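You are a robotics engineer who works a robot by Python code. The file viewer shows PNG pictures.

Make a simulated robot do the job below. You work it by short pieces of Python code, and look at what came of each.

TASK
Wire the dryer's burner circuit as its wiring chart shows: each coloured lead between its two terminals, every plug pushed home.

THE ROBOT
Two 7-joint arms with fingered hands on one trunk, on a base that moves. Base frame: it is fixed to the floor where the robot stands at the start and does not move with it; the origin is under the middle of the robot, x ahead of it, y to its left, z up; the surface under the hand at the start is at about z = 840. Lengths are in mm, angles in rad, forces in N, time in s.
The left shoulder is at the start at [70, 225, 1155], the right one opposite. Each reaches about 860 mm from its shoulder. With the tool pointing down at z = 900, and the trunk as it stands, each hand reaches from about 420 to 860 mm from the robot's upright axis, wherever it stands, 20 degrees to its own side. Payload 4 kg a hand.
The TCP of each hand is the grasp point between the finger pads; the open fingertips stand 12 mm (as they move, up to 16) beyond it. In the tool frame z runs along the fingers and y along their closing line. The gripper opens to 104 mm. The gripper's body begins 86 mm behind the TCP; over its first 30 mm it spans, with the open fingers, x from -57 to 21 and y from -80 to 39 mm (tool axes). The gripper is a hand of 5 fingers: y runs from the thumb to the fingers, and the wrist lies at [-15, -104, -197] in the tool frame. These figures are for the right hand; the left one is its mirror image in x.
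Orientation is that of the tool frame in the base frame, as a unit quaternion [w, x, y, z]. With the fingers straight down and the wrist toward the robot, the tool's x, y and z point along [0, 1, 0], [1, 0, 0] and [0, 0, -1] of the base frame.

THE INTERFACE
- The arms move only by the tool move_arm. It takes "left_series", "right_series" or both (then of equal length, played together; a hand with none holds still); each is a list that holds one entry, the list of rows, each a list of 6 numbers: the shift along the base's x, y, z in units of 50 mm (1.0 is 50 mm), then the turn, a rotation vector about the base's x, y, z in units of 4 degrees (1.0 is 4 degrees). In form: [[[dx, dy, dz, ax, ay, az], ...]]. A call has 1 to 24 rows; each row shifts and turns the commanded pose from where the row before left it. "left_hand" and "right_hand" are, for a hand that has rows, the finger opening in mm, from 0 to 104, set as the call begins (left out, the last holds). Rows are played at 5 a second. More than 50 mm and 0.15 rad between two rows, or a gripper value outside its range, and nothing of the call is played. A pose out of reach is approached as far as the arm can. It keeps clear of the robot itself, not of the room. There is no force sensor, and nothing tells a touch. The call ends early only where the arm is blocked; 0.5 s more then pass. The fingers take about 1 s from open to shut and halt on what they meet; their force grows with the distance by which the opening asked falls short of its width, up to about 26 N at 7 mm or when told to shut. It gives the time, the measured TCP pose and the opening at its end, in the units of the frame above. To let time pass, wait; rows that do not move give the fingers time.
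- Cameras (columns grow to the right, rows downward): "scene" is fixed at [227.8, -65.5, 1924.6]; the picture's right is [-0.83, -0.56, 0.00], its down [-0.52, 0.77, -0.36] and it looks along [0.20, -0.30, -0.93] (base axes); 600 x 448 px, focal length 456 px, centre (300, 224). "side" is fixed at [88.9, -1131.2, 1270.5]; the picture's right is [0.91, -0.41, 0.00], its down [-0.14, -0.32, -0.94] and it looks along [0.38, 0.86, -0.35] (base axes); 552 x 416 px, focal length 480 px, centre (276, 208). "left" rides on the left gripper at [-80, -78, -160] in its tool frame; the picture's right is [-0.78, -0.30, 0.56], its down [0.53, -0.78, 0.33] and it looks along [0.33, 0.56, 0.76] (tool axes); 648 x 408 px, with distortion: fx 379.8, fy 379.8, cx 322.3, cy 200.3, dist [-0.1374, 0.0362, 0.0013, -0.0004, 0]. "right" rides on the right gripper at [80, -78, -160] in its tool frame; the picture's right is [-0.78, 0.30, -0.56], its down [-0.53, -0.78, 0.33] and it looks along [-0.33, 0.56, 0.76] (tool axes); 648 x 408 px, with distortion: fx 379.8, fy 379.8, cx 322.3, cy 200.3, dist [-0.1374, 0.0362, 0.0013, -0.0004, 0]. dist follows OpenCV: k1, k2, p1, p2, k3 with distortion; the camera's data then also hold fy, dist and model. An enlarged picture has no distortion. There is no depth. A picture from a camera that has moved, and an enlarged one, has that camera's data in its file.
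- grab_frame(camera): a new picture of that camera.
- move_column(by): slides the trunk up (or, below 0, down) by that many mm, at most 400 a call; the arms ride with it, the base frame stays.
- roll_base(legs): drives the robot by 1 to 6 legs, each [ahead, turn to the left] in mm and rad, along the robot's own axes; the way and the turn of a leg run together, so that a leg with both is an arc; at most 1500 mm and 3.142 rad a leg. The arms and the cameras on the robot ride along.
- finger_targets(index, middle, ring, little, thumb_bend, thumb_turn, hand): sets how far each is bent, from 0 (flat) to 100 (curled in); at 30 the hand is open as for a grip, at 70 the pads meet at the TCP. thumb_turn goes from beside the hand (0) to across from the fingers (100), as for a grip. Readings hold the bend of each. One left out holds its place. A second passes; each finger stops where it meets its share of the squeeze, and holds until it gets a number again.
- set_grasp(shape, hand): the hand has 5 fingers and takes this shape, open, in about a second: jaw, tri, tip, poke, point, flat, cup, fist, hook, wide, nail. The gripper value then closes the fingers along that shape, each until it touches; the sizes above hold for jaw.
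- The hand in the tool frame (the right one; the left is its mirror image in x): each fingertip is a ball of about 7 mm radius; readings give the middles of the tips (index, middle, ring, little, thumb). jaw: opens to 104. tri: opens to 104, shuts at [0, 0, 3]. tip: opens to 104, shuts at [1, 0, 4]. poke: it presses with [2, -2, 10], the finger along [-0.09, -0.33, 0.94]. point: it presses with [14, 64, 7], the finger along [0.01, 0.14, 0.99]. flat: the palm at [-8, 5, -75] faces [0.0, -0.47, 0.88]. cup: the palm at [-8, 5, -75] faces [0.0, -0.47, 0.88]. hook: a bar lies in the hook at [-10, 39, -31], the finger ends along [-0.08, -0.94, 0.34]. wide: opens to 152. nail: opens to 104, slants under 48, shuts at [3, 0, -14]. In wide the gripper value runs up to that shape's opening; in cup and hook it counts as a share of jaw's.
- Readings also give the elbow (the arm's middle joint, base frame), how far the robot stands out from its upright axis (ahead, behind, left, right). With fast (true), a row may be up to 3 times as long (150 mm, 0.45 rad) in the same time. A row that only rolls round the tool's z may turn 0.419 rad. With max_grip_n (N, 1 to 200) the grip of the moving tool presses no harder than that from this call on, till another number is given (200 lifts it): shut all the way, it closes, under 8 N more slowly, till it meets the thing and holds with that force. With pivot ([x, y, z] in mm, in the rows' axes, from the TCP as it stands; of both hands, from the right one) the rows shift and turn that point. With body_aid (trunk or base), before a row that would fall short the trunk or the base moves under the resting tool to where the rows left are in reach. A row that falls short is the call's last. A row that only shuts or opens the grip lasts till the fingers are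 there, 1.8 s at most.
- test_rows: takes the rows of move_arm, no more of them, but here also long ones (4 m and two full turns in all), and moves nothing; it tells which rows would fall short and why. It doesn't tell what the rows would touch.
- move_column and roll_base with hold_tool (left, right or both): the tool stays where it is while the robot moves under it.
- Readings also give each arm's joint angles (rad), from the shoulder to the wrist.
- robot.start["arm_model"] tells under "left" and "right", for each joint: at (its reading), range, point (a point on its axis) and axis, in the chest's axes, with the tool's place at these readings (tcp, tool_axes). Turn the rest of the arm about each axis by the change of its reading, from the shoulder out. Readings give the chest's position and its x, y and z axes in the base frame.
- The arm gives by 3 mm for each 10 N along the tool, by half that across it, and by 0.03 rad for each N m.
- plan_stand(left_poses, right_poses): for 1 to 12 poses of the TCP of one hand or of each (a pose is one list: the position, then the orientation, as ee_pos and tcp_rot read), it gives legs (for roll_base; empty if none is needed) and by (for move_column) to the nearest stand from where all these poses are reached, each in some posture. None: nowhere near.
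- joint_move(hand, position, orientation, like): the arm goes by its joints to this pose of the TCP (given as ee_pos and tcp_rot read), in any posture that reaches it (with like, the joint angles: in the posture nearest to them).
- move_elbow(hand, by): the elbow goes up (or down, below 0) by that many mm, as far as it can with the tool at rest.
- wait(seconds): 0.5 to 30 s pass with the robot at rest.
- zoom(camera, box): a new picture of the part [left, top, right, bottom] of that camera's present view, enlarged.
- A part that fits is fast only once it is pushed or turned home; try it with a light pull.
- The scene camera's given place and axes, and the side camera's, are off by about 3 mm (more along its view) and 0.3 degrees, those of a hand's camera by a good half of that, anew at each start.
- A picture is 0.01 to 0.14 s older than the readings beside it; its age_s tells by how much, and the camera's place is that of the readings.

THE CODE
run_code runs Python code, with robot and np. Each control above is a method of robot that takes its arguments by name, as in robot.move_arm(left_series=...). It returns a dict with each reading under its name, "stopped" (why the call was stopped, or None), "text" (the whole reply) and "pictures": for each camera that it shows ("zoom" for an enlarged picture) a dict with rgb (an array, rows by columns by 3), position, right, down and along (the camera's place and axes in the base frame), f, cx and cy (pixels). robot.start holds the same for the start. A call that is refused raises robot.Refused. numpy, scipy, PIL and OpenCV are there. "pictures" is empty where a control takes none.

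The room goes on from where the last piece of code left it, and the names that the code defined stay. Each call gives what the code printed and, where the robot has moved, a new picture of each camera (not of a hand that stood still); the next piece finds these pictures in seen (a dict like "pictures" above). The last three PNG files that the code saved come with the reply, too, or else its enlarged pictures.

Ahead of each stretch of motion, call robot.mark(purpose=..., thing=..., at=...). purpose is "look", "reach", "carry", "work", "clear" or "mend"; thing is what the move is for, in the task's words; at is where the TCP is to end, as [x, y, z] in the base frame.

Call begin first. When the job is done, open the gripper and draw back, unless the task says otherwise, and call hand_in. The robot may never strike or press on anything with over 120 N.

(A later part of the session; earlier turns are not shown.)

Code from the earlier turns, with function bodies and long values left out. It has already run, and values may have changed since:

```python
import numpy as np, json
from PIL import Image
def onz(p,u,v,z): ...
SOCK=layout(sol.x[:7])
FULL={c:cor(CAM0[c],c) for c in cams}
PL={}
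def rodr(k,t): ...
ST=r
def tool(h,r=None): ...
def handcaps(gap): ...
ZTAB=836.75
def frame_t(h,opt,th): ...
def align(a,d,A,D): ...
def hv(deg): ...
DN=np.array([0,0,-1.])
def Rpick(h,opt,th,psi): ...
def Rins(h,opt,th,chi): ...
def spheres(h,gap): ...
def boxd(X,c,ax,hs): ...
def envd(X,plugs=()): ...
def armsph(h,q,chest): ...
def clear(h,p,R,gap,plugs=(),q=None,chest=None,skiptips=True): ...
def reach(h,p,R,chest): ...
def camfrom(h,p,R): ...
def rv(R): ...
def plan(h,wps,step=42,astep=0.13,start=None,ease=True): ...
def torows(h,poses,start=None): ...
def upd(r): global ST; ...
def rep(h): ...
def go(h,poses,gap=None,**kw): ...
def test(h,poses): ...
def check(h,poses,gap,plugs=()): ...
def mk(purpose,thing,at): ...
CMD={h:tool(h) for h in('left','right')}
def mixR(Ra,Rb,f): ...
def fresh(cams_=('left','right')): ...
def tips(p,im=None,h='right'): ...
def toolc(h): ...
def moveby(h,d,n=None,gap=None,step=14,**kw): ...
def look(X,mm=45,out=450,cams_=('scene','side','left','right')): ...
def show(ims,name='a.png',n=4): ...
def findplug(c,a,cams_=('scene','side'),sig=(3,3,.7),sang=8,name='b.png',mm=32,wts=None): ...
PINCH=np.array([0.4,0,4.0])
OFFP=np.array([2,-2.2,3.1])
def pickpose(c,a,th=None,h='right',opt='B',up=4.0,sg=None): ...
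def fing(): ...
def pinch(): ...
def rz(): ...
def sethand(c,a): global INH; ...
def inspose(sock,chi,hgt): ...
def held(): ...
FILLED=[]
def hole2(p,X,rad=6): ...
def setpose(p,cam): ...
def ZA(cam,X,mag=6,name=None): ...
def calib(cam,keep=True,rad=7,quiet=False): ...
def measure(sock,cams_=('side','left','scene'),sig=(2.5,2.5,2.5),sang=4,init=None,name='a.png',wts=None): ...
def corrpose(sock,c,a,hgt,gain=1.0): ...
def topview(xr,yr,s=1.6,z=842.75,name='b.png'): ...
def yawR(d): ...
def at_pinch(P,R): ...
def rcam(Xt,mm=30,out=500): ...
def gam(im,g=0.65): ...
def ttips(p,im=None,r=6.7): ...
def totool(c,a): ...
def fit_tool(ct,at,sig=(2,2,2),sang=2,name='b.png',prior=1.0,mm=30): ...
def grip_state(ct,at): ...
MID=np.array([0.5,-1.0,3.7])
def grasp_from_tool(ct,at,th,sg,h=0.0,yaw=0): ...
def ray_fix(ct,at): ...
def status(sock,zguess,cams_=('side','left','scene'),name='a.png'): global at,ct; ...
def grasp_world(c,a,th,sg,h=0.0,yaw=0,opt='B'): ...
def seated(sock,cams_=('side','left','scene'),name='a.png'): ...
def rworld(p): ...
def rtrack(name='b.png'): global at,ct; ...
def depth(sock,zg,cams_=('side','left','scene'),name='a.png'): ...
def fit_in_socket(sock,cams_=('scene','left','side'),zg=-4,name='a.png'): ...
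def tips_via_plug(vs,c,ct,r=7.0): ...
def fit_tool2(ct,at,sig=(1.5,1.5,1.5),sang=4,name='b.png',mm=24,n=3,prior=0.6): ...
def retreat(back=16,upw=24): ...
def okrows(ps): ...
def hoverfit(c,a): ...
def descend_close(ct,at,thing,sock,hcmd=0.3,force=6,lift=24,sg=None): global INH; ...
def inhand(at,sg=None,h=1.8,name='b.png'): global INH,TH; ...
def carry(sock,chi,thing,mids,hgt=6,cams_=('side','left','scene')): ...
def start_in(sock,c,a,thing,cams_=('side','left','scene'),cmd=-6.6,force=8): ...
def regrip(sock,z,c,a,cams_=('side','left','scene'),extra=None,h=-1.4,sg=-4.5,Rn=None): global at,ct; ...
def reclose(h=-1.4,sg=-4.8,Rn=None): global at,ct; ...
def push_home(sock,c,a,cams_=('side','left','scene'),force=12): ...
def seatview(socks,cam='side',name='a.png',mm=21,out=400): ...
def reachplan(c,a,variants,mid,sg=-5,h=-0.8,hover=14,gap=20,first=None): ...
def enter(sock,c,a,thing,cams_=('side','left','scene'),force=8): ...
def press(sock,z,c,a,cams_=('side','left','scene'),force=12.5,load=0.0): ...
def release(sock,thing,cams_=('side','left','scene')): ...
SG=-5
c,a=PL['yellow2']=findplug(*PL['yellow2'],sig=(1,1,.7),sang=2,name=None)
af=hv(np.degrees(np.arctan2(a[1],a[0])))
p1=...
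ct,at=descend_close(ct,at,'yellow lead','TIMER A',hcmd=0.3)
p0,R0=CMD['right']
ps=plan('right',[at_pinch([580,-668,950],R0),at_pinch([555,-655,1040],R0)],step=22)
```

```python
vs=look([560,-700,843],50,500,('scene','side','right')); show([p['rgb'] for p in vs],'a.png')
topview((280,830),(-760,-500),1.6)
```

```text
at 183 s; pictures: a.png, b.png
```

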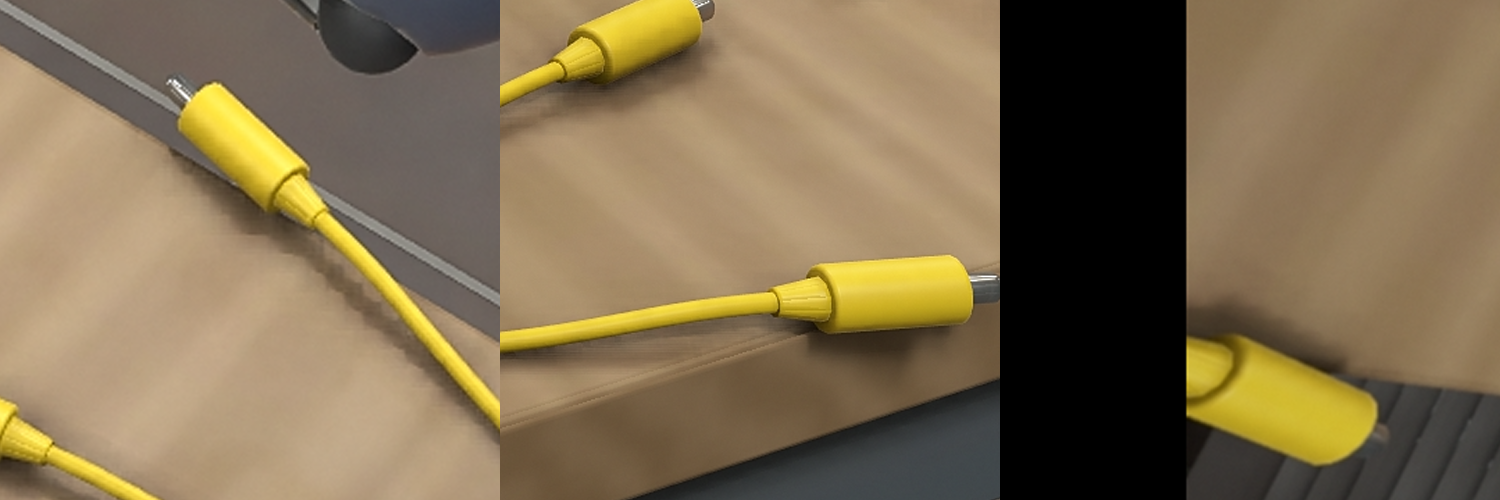

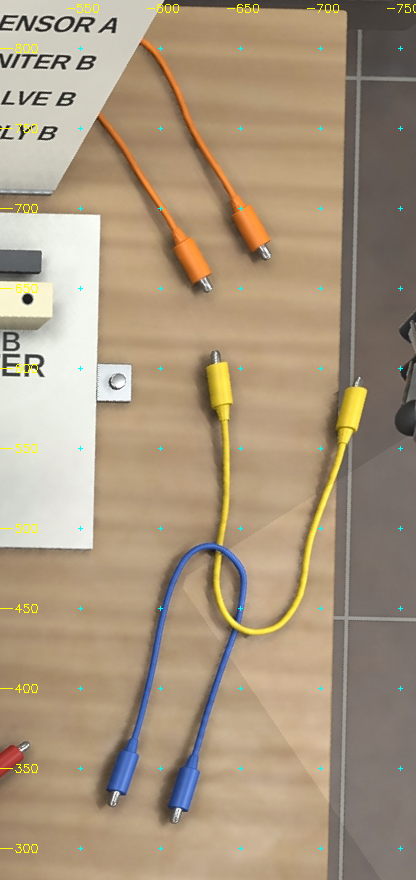

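```python
c,a=PL['yellow2']=findplug(np.array([574,-719,842.]),hv(-17),sig=(2,2,2),sang=5,name='a.png')
PL['yellow1']=findplug(np.array([591,-637,842.75]),hv(4),name=None)
# table edge
e1=onz(FULL['scene'],258,76,ZTAB); vs=look(c,50,500,('scene',)); print(onz(vs[0],0,50,ZTAB),onz(vs[0],499,355,ZTAB))
def grasp_world(c,a,th,sg,h=0.0,yaw=0,roll=0,opt='B'):
    a=np.array(a,float); dw=DN-a*(DN@a); dw/=np.linalg.norm(dw); dw=rodr(a,np.radians(roll))@dw
    R2=rodr(np.array([0,0,1.]) if roll else -dw,np.radians(yaw))@align(*frame_t('right',opt,th),a,dw); return c+a*sg-dw*h-R2@MID+OFFP,R2
ch=np.array(ST['chest position'])
for dz in(0,-70):
  for th in(42,48):
    for yw in(-5,-10,-15,-20):
        p1,R1=grasp_world(c,a,th,-4,h=-0.8,yaw=yw,roll=17)
        w=p1+R1@[-15,-104,-197]; cam=p1+R1@[85,-86,-172]; idx=p1-OFFP+R1@[0.5,11,4]
        print(dz,th,yw,'wrist dist',np.linalg.norm(w-ch-[70,-225,dz]).round(),'cam',cam.round(),'index',idx.round(1))
```

```text
plug [ 574.06 -719.46  842.26] az -15.2 el -2.3 score 0.34
plug [ 589.3  -636.85  842.88] az 8.0 el -0.2 score 0.33
[ 642.03 -734.26  836.75] [ 522.84 -729.74  836.75]
0 42 -5 wrist dist 689.0 cam [ 364. -747.  880.] index [ 574.6 -707.5  845. ]
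0 42 -10 wrist dist 672.0 cam [ 363. -729.  880.] index [ 575.5 -707.9  845. ]
0 42 -15 wrist dist 656.0 cam [ 363. -711.  880.] index [ 576.3 -708.4  845. ]
0 42 -20 wrist dist 640.0 cam [ 364. -693.  880.] index [ 577.2 -709.   845. ]
0 48 -5 wrist dist 700.0 cam [ 369. -755.  898.] index [ 574.5 -707.5  844.9]
0 48 -10 wrist dist 684.0 cam [ 367. -737.  898.] index [ 575.5 -707.9  844.9]
0 48 -15 wrist dist 669.0 cam [ 366. -720.  898.] index [ 576.3 -708.4  844.9]
0 48 -20 wrist dist 653.0 cam [ 367. -702.  898.] index [ 577.2 -708.9  844.9]
-70 42 -5 wrist dist 674.0 cam [ 364. -747.  880.] index [ 574.6 -707.5  845. ]
-70 42 -10 wrist dist 658.0 cam [ 363. -729.  880.] index [ 575.5 -707.9  845. ]
-70 42 -15 wrist dist 641.0 cam [ 363. -711.  880.] index [ 576.3 -708.4  845. ]
-70 42 -20 wrist dist 625.0 cam [ 364. -693.  880.] index [ 577.2 -709.   845. ]
-70 48 -5 wrist dist 688.0 cam [ 369. -755.  898.] index [ 574.5 -707.5  844.9]
-70 48 -10 wrist dist 672.0 cam [ 367. -737.  898.] index [ 575.5 -707.9  844.9]
-70 48 -15 wrist dist 656.0 cam [ 366. -720.  898.] index [ 576.3 -708.4  844.9]
-70 48 -20 wrist dist 640.0 cam [ 367. -702.  898.] index [ 577.2 -708.9  844.9]
at 183 s; pictures: a.png
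```

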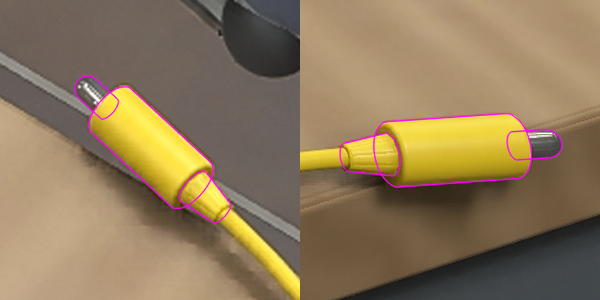

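```python
for dz in(-70,-120):
  for th in(36,40):
    for rl in(10,13):
      s=f'{dz} th{th} roll{rl}: '
      for yw in(-6,-9,-12,-15):
        p1,R1=grasp_world(c,a,th,-4,h=-0.5,yaw=yw,roll=rl)
        w=p1+R1@[-15,-104,-197]; cam=p1+R1@[85,-86,-172]-OFFP
        s+=f" yaw{yw} d{np.linalg.norm(w-ch-[70,-225,dz]):.0f} cam({cam[1]:.0f},{cam[2]:.0f})"
      print(s)
for uv in[(258,76),(422,163)]: print(onz(FULL['scene'],*uv,ZTAB))
```

```text
-70 th36 roll10:  yaw-6 d649 cam(-733,869) yaw-9 d639 cam(-722,869) yaw-12 d630 cam(-711,869) yaw-15 d620 cam(-700,869)
-70 th36 roll13:  yaw-6 d654 cam(-734,864) yaw-9 d643 cam(-723,864) yaw-12 d634 cam(-712,864) yaw-15 d624 cam(-700,864)
-70 th40 roll10:  yaw-6 d656 cam(-736,882) yaw-9 d647 cam(-725,882) yaw-12 d637 cam(-714,882) yaw-15 d628 cam(-704,882)
-70 th40 roll13:  yaw-6 d661 cam(-738,877) yaw-9 d651 cam(-727,877) yaw-12 d641 cam(-716,877) yaw-15 d632 cam(-705,877)
-120 th36 roll10:  yaw-6 d643 cam(-733,869) yaw-9 d633 cam(-722,869) yaw-12 d624 cam(-711,869) yaw-15 d614 cam(-700,869)
-120 th36 roll13:  yaw-6 d647 cam(-734,864) yaw-9 d637 cam(-723,864) yaw-12 d627 cam(-712,864) yaw-15 d617 cam(-700,864)
-120 th40 roll10:  yaw-6 d651 cam(-736,882) yaw-9 d642 cam(-725,882) yaw-12 d632 cam(-714,882) yaw-15 d623 cam(-704,882)
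-120 th40 roll13:  yaw-6 d656 cam(-738,877) yaw-9 d646 cam(-727,877) yaw-12 d636 cam(-716,877) yaw-15 d626 cam(-705,877)
[ 826.52 -722.31  836.75]
[ 291.34 -738.1   836.75]
at 183 s; pictures: none, as the robot has not moved
```

```python
import inspect
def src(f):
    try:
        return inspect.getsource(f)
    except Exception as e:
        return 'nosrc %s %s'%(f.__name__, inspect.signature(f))
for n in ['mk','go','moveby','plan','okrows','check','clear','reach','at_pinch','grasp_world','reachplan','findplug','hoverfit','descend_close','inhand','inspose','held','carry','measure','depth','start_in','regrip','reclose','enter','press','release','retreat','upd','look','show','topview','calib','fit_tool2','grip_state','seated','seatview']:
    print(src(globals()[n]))
```

```text
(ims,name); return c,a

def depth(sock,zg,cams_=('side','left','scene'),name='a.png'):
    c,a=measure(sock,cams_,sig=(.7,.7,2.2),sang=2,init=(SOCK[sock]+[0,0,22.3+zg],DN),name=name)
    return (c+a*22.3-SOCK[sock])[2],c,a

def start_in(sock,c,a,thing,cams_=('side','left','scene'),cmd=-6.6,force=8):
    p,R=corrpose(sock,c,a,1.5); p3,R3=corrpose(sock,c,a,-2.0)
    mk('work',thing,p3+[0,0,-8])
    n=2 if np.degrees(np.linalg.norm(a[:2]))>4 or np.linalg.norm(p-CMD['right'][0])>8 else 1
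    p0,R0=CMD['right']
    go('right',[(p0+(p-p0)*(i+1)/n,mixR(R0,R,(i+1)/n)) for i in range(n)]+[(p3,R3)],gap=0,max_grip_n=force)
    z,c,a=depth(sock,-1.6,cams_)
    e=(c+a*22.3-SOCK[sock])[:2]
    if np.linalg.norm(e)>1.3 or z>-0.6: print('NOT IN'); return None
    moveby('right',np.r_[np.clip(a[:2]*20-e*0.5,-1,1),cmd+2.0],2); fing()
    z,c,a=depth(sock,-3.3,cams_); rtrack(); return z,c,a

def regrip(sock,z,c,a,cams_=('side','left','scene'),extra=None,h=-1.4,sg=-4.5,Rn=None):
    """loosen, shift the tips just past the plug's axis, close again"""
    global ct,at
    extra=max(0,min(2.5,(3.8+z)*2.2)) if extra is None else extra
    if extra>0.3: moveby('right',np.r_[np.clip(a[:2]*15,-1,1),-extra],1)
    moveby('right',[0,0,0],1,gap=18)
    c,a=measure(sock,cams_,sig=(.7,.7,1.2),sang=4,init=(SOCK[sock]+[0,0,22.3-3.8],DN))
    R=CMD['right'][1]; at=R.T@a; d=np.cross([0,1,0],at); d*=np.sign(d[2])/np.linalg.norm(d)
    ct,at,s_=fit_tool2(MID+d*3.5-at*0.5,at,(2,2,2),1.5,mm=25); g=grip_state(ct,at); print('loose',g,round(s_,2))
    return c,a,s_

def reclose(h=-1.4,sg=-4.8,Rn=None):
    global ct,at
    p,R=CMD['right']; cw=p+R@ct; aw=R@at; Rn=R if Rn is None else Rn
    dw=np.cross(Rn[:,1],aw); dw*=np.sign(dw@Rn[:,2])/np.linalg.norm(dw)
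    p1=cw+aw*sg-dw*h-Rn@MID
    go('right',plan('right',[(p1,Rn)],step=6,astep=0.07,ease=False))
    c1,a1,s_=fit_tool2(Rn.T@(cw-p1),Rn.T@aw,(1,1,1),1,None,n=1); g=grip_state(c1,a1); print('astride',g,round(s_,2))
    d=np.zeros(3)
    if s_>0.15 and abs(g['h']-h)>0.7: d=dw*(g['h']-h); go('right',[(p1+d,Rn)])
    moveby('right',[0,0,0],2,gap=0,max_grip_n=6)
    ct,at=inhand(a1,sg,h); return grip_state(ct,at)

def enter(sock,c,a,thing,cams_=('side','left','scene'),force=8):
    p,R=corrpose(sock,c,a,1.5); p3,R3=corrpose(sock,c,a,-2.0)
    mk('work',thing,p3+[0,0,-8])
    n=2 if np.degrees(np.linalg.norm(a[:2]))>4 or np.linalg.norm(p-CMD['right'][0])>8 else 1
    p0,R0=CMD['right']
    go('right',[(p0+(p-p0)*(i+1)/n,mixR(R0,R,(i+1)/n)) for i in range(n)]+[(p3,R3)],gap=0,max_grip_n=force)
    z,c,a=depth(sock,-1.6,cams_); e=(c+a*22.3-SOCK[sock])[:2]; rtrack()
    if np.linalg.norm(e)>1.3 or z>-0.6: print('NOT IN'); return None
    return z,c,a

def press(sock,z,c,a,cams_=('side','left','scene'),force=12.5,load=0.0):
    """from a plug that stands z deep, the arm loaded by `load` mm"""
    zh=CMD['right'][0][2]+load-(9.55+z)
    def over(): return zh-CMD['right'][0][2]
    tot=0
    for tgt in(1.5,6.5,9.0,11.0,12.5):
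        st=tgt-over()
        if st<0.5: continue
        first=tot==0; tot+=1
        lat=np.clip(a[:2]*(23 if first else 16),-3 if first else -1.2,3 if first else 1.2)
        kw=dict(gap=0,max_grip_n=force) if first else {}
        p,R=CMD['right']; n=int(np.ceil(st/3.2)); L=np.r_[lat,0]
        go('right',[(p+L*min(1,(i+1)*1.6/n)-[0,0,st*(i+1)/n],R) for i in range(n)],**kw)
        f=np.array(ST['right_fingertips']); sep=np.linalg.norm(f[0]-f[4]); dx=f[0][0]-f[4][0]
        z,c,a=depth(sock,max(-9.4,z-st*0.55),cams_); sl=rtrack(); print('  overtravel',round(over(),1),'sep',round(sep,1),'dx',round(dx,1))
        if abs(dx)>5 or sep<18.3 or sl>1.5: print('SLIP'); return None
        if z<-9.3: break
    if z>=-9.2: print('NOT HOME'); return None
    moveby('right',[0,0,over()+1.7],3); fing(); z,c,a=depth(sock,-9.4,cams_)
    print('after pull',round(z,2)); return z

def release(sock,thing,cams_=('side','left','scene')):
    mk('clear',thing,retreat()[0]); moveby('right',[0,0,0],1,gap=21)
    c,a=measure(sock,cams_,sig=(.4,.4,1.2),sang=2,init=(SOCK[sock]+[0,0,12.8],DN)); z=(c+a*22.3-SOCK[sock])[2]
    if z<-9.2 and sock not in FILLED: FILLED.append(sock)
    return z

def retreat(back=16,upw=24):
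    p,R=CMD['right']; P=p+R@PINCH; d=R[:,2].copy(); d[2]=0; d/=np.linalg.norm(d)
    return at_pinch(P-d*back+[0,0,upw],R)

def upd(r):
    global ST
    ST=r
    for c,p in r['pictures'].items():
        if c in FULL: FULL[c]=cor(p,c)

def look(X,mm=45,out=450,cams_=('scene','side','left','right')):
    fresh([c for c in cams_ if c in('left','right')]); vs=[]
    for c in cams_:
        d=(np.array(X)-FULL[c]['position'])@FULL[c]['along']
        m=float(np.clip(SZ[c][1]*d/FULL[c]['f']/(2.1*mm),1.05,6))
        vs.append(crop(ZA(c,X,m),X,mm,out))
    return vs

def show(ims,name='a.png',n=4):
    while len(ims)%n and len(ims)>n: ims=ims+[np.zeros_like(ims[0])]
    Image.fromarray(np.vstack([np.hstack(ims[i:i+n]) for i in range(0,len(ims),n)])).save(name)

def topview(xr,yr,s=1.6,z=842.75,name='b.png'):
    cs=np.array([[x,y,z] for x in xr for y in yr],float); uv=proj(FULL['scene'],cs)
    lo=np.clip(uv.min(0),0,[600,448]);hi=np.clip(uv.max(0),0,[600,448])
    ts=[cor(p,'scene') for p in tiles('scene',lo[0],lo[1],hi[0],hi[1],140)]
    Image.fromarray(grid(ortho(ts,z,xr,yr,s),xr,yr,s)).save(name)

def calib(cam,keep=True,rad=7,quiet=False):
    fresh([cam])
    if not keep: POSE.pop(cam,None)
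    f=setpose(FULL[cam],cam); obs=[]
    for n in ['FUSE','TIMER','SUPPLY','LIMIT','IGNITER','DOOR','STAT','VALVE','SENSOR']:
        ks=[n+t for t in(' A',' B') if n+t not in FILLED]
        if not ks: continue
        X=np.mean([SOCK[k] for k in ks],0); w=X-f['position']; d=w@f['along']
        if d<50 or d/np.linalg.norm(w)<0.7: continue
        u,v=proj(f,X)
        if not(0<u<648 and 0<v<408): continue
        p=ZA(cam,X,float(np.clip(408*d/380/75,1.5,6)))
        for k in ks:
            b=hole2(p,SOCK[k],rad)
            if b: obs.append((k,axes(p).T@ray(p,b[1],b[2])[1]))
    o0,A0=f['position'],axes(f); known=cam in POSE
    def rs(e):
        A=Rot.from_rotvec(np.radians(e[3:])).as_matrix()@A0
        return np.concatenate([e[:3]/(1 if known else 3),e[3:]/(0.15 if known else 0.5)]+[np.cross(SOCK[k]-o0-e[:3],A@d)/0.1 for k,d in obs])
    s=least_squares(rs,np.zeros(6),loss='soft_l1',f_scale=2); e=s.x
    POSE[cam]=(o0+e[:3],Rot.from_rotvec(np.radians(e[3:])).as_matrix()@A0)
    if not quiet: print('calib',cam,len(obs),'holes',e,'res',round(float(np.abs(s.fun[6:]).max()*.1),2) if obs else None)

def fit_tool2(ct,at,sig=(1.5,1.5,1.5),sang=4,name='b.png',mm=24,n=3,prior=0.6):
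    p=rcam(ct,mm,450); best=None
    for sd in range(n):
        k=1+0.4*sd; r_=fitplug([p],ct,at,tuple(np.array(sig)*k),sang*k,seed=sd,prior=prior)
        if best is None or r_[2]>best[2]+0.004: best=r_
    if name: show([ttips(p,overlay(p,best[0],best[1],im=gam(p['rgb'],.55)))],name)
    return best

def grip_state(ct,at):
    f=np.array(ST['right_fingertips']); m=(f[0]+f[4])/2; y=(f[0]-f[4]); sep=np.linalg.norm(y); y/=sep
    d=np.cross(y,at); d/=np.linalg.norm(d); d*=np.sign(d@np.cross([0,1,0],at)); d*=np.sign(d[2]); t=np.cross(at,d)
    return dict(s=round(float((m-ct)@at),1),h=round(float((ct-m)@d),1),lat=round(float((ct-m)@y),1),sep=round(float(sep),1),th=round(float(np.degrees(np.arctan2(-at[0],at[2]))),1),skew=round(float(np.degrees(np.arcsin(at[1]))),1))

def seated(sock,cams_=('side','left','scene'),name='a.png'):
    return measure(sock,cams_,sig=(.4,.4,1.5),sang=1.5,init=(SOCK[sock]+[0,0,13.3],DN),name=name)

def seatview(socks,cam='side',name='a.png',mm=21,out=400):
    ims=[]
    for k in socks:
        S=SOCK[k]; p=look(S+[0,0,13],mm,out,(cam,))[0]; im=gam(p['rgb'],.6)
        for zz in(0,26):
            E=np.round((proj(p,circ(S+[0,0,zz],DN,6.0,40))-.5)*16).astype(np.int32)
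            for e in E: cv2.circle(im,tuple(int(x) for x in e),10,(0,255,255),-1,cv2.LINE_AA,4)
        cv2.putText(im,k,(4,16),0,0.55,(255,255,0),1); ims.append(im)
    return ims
at 183 s; pictures: none, as the robot has not moved
```

```python
print(CMD['right'][0], pinch(), SG, MID, PINCH, OFFP)
topview((280,760),(-760,100),s=1.5)
r=robot.grab_frame(camera='side'); Image.fromarray(r['pictures']['side']['rgb']).resize((1104,832)).save('a.png')
```

```text
[ 552.24 -654.08 1042.78] [ 553.  -652.8 1036.9] -5 [ 0.5 -1.   3.7] [0.4 0.  4. ] [ 2.  -2.2  3.1]
at 183 s; pictures: b.png, a.png
```

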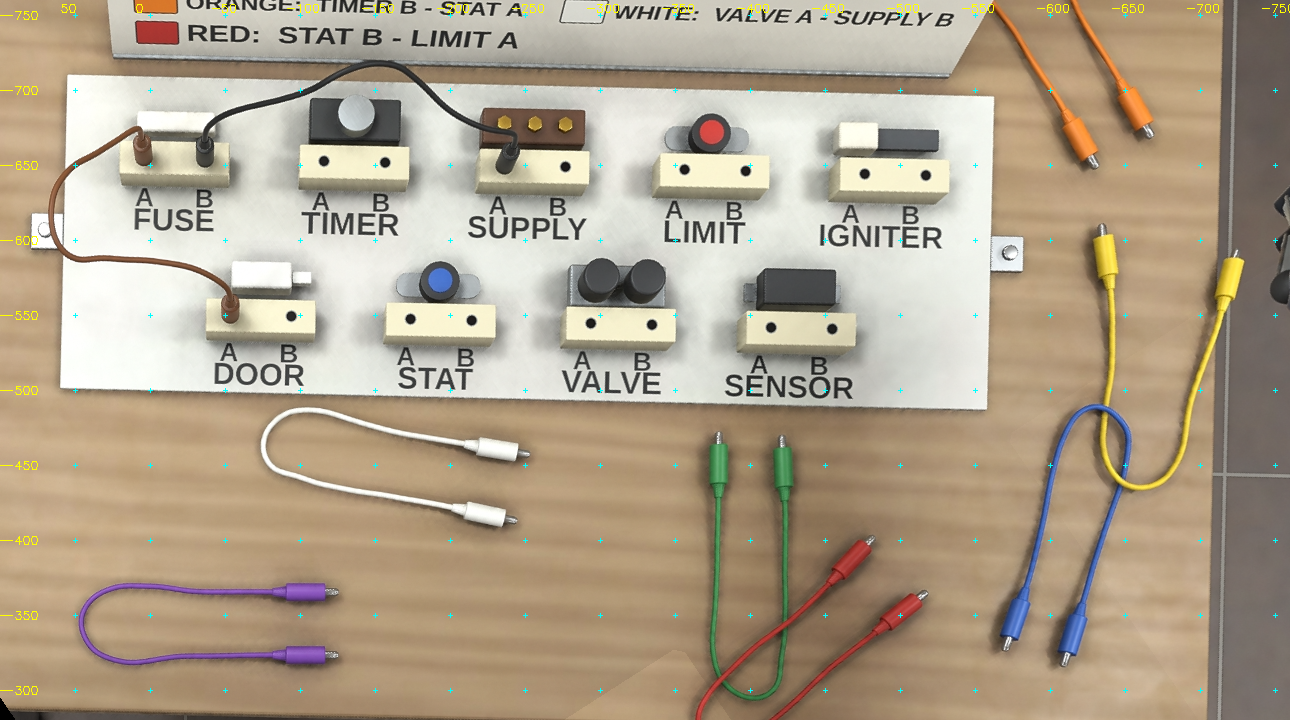

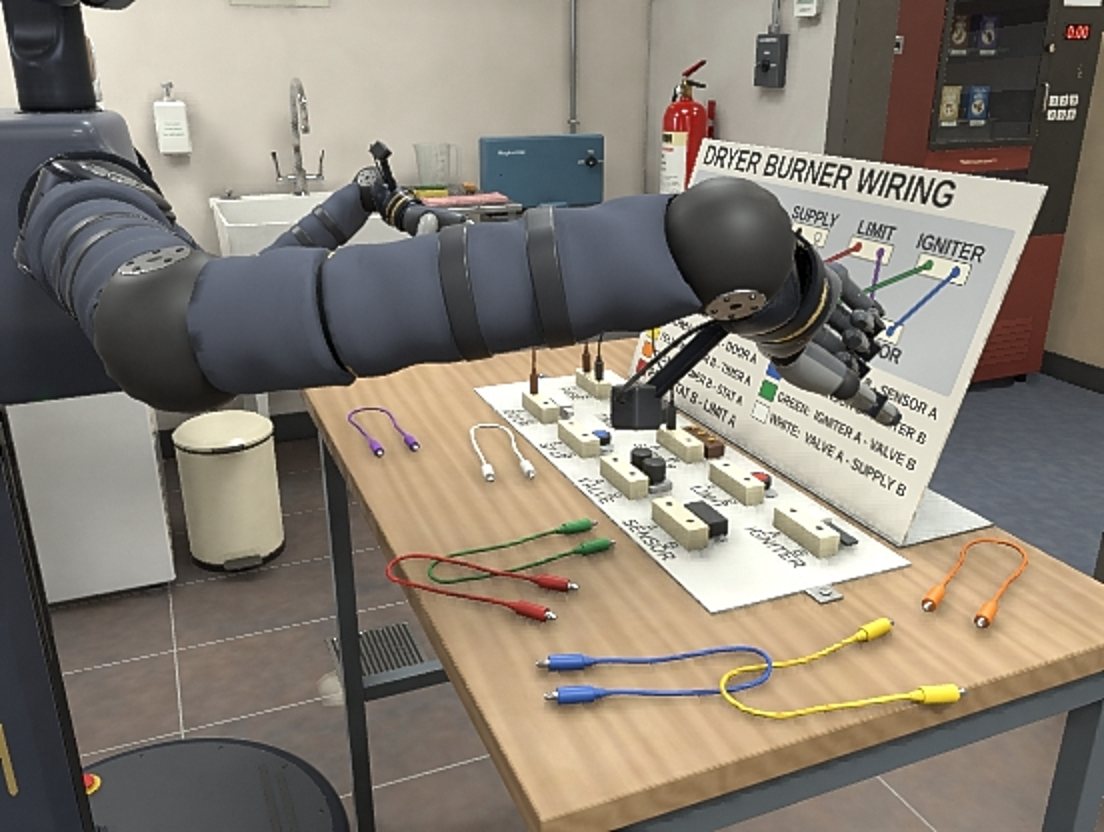

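```python
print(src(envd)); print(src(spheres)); print(c,a, ST['chest position'], ST['right_joint angles'])
c,a=findplug(c,a,sig=(2,2,1.5),sang=4)
ch0=np.array(ST['chest position'])
for dz in(-70,-120):
  for th in(36,42):
    for yw,rl in((0,0),(-12,6),(-12,12),(0,12),(-20,12),(0,20)):
        p1,R1=grasp_world(c,a,th,-4,h=-0.5,yaw=yw,roll=rl)
        ch=ch0+[0,0,dz]; b=reach('right',p1,R1,ch)
        W=p1+R1@np.array([-15,-104,-197.]); 
        print(dz,th,yw,rl,'wr',round(np.linalg.norm(W-ch-[0,-225,0])),W.round(),None if b is None else round(b[0],2), clear('right',p1,R1,20,FILLED,None if b is None else b[1],ch)['table'],'cam',(p1+R1@np.array([80,-78,-160.])).round())
```

```text
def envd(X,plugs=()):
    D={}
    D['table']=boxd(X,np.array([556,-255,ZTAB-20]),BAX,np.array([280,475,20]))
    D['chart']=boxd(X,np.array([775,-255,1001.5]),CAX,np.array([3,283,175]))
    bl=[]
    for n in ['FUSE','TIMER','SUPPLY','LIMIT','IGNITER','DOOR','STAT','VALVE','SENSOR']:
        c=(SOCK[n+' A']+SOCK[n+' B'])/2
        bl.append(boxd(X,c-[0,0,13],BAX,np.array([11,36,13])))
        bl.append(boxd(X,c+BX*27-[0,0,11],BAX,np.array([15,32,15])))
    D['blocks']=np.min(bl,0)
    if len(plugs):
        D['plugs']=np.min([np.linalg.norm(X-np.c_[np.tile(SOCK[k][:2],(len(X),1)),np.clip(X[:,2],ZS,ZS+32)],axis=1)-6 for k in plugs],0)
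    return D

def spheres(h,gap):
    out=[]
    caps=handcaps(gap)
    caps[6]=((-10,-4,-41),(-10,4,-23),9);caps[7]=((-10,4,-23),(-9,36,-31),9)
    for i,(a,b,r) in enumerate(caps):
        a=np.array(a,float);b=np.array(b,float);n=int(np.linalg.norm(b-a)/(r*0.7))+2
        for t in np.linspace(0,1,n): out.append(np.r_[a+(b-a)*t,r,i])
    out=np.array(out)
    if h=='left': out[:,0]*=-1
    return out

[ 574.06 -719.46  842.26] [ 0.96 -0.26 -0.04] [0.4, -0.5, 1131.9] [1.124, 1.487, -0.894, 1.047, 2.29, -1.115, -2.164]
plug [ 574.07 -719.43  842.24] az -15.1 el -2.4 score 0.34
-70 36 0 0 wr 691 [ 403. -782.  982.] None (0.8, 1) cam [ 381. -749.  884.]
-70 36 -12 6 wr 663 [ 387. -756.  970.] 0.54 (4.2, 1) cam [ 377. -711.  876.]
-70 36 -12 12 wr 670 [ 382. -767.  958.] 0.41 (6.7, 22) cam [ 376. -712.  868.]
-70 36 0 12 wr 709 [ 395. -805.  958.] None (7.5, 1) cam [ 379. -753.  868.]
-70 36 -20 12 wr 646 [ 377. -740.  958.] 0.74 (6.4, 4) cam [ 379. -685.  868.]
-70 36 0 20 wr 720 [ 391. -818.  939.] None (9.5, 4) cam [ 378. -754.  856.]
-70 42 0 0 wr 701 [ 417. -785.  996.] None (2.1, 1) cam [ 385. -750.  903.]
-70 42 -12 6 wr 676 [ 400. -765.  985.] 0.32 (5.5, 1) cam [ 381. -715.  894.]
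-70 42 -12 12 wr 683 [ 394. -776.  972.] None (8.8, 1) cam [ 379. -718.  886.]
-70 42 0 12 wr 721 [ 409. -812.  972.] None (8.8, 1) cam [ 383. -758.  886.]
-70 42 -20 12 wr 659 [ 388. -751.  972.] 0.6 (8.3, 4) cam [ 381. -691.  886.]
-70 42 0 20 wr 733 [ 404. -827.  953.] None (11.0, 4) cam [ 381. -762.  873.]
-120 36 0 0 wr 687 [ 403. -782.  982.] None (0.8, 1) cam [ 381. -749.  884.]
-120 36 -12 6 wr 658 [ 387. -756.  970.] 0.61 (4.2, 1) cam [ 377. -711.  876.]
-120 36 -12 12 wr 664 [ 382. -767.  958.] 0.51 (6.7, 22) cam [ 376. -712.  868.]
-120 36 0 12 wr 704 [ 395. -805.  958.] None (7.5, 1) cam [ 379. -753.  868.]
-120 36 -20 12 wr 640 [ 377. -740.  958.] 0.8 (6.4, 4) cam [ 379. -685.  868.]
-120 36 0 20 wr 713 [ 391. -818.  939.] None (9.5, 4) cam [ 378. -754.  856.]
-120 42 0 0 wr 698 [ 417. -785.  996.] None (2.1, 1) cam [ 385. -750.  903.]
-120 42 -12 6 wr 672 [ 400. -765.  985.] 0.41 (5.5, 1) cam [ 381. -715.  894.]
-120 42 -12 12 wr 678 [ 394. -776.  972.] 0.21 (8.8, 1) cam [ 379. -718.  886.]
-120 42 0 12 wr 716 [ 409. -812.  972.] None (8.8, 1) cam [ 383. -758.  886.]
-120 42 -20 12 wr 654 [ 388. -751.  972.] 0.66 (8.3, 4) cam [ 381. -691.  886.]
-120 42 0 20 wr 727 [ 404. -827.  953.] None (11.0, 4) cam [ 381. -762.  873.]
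at 183 s; pictures: b.png
```

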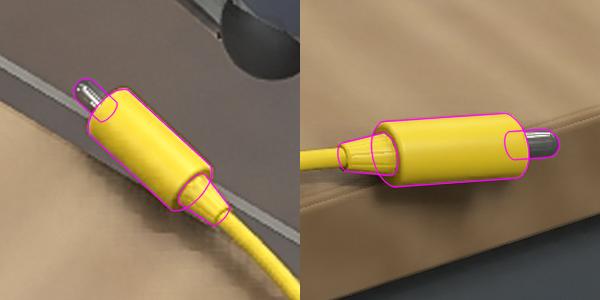

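```python
p0,R0=CMD['right']
for th,yw,rl in((36,-12,12),(36,-16,12),(36,-20,12),(40,-20,12),(34,-14,11)):
    p1,R1=grasp_world(c,a,th,-4,h=-0.6,yaw=yw,roll=rl)
    ps=plan('right',[(p1+[-5,0,50],mixR(R0,R1,.95)),(p1+[0,0,16],R1,14)],step=38)+[(p1,R1),(p1-[0,0,2],R1)]
    b=reach('right',p1,R1,ch0)
    print(th,yw,rl,okrows(ps),None if b is None else np.round(b[1],2),check('right',ps,20,FILLED))
    y=R1[:,1]; print('   skew',np.degrees(np.arcsin(y@a)).round(1),'y',y.round(2))
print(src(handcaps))
```

```text
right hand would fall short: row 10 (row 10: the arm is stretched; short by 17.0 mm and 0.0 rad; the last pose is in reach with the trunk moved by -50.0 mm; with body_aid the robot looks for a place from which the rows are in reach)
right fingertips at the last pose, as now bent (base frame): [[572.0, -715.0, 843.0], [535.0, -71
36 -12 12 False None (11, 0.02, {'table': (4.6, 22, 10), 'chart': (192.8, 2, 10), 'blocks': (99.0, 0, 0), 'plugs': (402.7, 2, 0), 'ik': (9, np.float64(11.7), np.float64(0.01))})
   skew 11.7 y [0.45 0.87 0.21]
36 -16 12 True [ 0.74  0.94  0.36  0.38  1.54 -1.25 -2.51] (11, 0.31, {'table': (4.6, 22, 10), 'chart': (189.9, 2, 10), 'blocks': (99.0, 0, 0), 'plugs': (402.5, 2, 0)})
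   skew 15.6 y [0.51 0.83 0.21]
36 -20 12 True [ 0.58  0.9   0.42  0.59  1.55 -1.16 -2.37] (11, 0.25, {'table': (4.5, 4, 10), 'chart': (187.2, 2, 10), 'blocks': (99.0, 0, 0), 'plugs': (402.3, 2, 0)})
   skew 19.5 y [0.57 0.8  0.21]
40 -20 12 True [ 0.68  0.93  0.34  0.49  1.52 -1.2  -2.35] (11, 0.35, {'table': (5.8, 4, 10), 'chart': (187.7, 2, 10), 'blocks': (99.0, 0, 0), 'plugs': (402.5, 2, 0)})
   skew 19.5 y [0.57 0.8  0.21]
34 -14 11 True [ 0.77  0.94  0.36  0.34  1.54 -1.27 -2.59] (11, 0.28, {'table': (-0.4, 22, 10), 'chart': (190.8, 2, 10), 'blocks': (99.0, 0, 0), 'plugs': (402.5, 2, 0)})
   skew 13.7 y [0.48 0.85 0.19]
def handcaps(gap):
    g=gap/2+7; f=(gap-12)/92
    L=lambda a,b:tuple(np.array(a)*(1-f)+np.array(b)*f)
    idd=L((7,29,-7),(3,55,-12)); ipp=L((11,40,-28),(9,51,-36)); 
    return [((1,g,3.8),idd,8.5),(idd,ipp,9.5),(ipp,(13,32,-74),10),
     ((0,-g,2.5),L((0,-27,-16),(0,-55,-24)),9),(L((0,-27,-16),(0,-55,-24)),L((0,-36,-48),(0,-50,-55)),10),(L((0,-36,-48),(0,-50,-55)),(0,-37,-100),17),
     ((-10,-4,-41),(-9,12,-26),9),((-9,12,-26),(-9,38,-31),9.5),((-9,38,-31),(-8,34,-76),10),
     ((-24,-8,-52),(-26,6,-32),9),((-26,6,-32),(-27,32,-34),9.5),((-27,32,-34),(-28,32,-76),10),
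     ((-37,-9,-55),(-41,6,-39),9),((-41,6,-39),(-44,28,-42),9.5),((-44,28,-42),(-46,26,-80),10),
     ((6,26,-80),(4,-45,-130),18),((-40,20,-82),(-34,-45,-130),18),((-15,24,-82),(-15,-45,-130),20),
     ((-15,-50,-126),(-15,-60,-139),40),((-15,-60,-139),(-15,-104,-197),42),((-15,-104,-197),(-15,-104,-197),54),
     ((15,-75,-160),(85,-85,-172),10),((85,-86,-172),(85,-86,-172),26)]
at 183 s; pictures: scene, side
```

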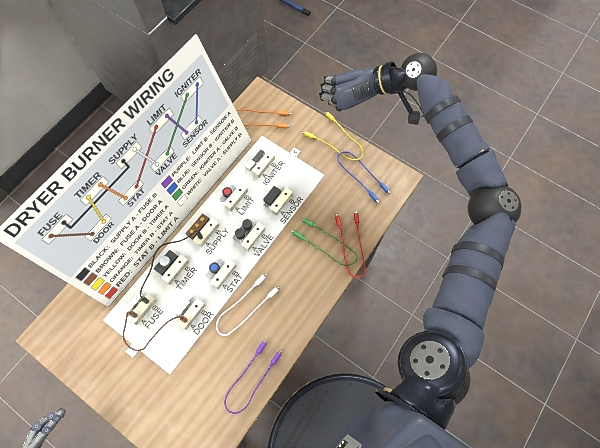

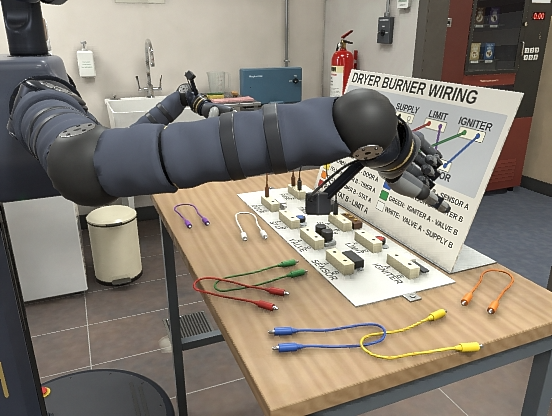

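```python
SG=-4.0
p1,R1=grasp_world(c,a,38,SG,h=-0.7,yaw=-17,roll=12)
ps=plan('right',[(p1+[-4,3,55],mixR(R0,R1,.95)),(p1+[0,0,15],R1,14)],step=38)
print(check('right',ps+[(p1,R1)],20,FILLED))
if okrows(ps+[(p1-[0,0,2],R1)]):
    mk('reach','yellow lead plug',p1); go('right',ps,gap=20); fing()
    ct,at=hoverfit(c,a)
    show([gam(p['rgb'],.7) for p in look(c+[0,0,8],45,420,('side','scene'))],'a.png')
```

```text
(10, 0.34, {'table': (7.5, 4, 9), 'chart': (189.7, 2, 9), 'blocks': (99.0, 0, 0), 'plugs': (402.4, 2, 0)})
t=185.3 right at [ 567.8 -719.4  862.8] err [-2.53 -0.65  0.05] rot [-0.24  0.2  -0.16] gap 19.6 chest z 1128.5 elbow [183.9, -523.6, 1039.8] stopped None
  tips [-0.4, 17.2, 3.7] [0.6, -18.5, 2.6] gap 19.6 pinchCMD [ 573.01 -719.75  859.91]
{'s': -4.8, 'h': 14.1, 'lat': 0.1, 'sep': 35.7, 'th': 33.6, 'skew': 16.5} 0.4 offset [0.56 2.18 0.88]
at 185 s; pictures: scene, right, side, b.png, a.png
```

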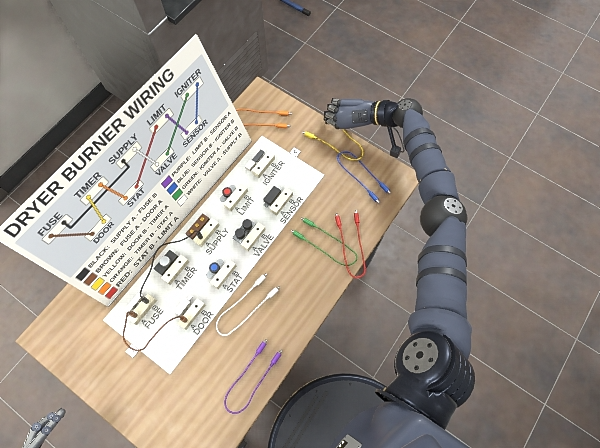

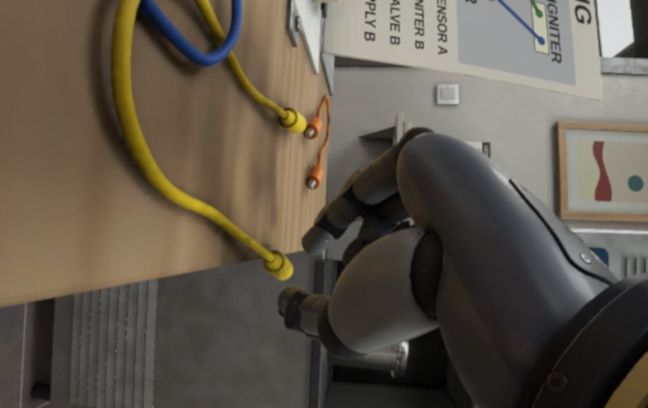

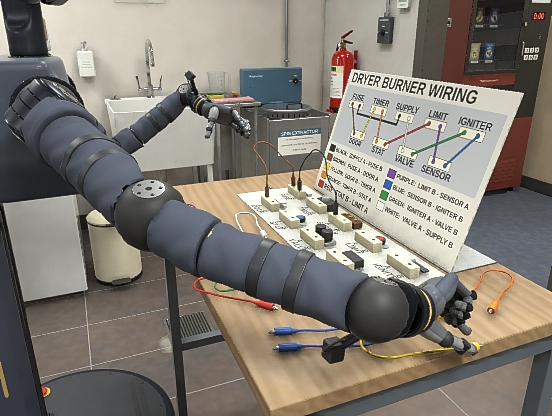

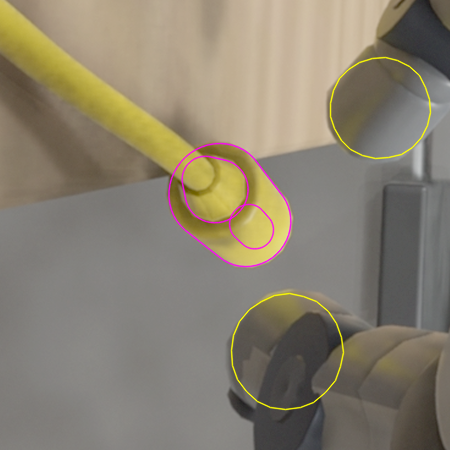

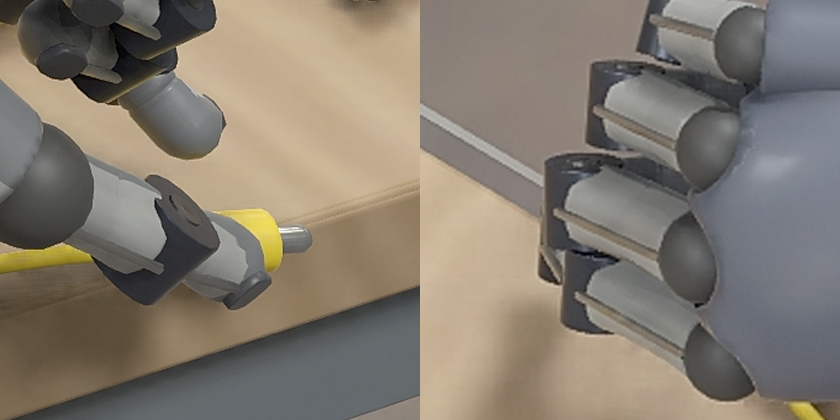

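```python
p,R=CMD['right']; cw=p+R@ct; aw=R@at; dw=np.cross(R[:,1],aw); dw*=np.sign(dw@DN)/np.linalg.norm(dw)
p1=cw+aw*SG+dw*0.8-R@MID
go('right',plan('right',[(p1+[0,0,4],R),(p1,R,5)],step=8,ease=False))
c1,a1,s_=fit_tool2(R.T@(cw-p1),at,(1,1,1.5),1.5,'a.png',n=2); g=grip_state(c1,a1); print('down',g,round(s_,2))
if g['h']<0.2 and abs(g['lat'])<3:
    moveby('right',[0,0,0],2,gap=0,max_grip_n=6); fing()
    a2=a1*[1,0.3,1]; a2/=np.linalg.norm(a2)
    ct,at,s_=fit_tool2(c1,a2,(1.5,1.5,1.5),6,mm=22); print(grip_state(ct,at),s_)
```

```text
t=186.3 right at [ 569.6 -717.5  849. ] err [-1.29 -0.96  0.42] rot [-0.14  0.14  0.13] gap 19.6 chest z 1131.3 elbow [188.1, -515.3, 1029.9] stopped None
down {'s': -3.9, 'h': -0.4, 'lat': 0.5, 'sep': 35.7, 'th': 34.5, 'skew': 16.4} 0.4
t=187.8 right at [ 569.5 -717.9  849.5] err [-1.39 -1.36  0.92] rot [-0.26  0.3  -0.07] gap 7.8 chest z 1131.3 elbow [188.1, -515.3, 1029.9] stopped None
  tips [1.0, 10.9, 3.6] [-0.1, -11.8, 2.8] gap 7.8 pinchCMD [ 573.56 -717.54  845.74]
{'s': -3.9, 'h': -0.1, 'lat': 0.4, 'sep': 22.7, 'th': 32.5, 'skew': 7.0} 0.277303966330897
at 188 s; pictures: scene, right, side, a.png, b.png
```

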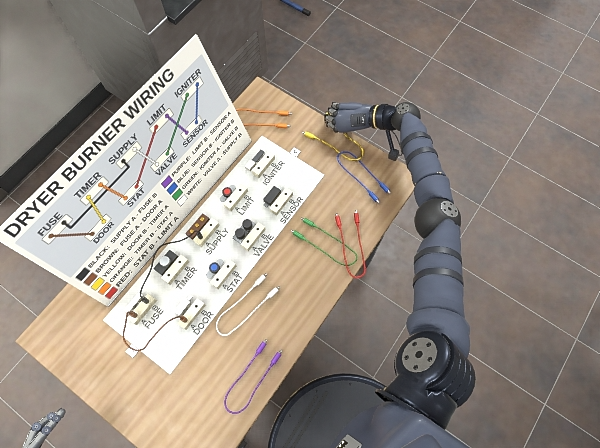

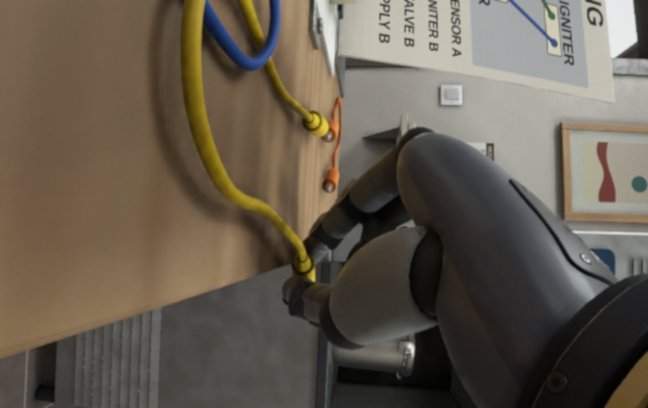

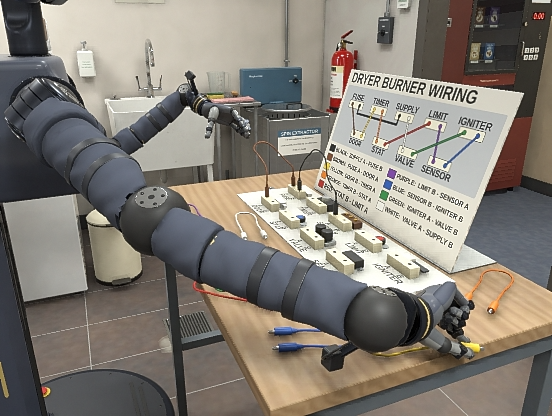

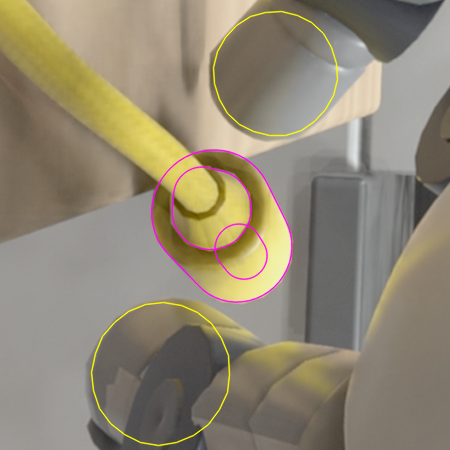

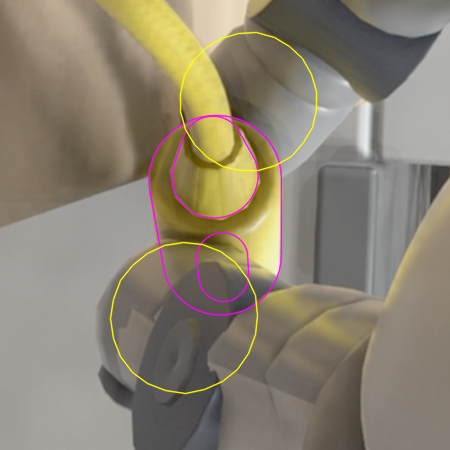

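```python
mk('carry','yellow lead plug',SOCK['TIMER A']+[0,0,30])
moveby('right',[-3,3,30],3,gap=0,max_grip_n=9.5); fing()
ct,at,s_=fit_tool2(ct,at,(1,1,1),4,mm=22); print(grip_state(ct,at),s_)
show([gam(p['rgb'],.7) for p in look(pinch(),40,420,('side',))],'a.png')
```

```text
t=188.8 right at [ 565.9 -713.7  878. ] err [-1.99 -0.16 -0.58] rot [-0.03 -0.05  0.05] gap 6.0 chest z 1131.3 elbow [162.3, -529.8, 1040.2] stopped None
  tips [1.0, 10.9, 3.6] [-0.1, -11.8, 2.8] gap 6.0 pinchCMD [ 570.56 -714.54  875.74]
{'s': -3.8, 'h': -0.0, 'lat': 0.7, 'sep': 22.7, 'th': 32.0, 'skew': 8.8} 0.292025181901626
at 189 s; pictures: scene, right, side, b.png, a.png
```

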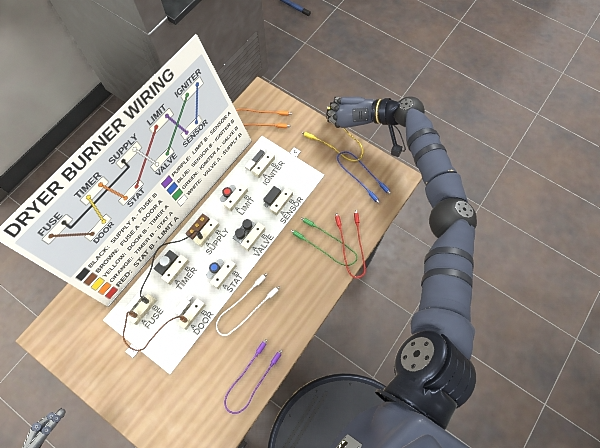

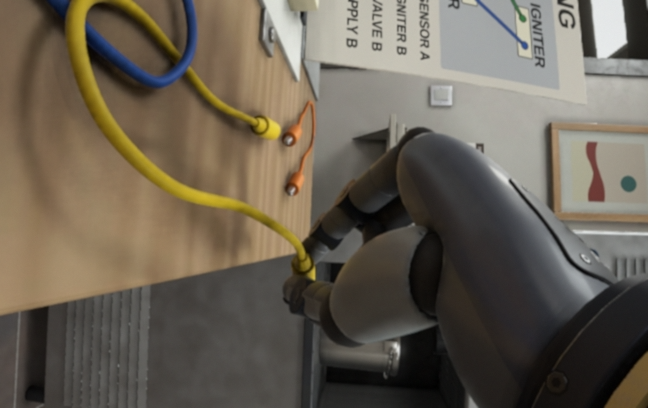

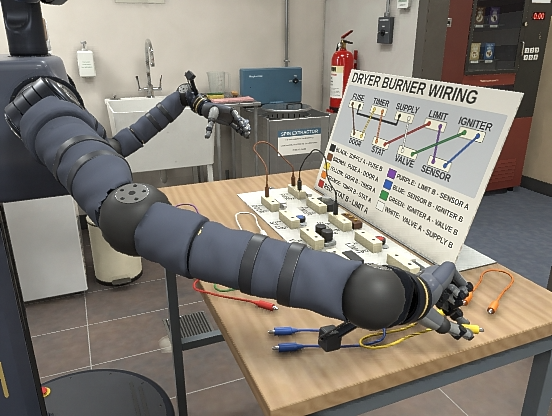

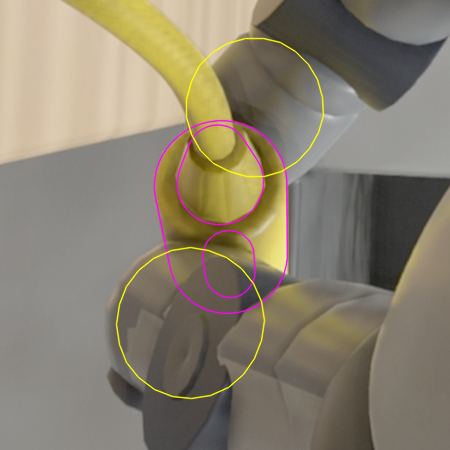

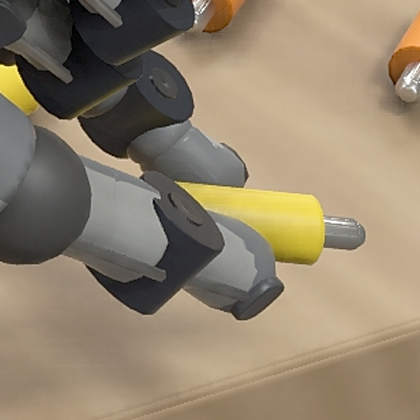

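```python
INH=(ct,at); TH=32.0
p,R=CMD['right']; aw=R@at; ax=np.cross(aw,[0,0,1.]); ax/=np.linalg.norm(ax)
Rup=rodr(ax,np.radians(22))@R; print(Rup@at)
ps=plan('right',[at_pinch((535,-690,960),mixR(R,Rup,.3)),at_pinch((440,-650,1075),Rup)],step=28)
print(check('right',ps,14,FILLED))
if okrows(ps):
    go('right',ps); fing()
    ct,at,s_=fit_tool2(ct,at,(1,1,1),4,mm=22); print(grip_state(ct,at),s_)
    show([gam(p['rgb'],.7) for p in look((470,-630,900),170,600,('side','scene'))],'a.png')
```

```text
[ 0.89 -0.36  0.27]
(11, 0.46, {'table': (47.6, 4, 0), 'chart': (199.4, 2, 0), 'blocks': (99.0, 0, 0), 'plugs': (416.8, 2, 3)})
t=191.4 right at [ 435.4 -648.7 1076.5] err [-1.14 -0.02 -0.06] rot [ 0.17 -0.    0.15] gap 5.9 chest z 1129.3 elbow [-15.9, -514.8, 991.4] stopped None
  tips [1.0, 10.9, 3.6] [0.0, -10.6, 2.7] gap 5.9 pinchCMD [ 440. -650. 1075.]
{'s': -3.5, 'h': 0.4, 'lat': 0.2, 'sep': 21.5, 'th': 33.7, 'skew': 9.0} 0.3228762660129356
at 192 s; pictures: scene, right, side, b.png, a.png
```

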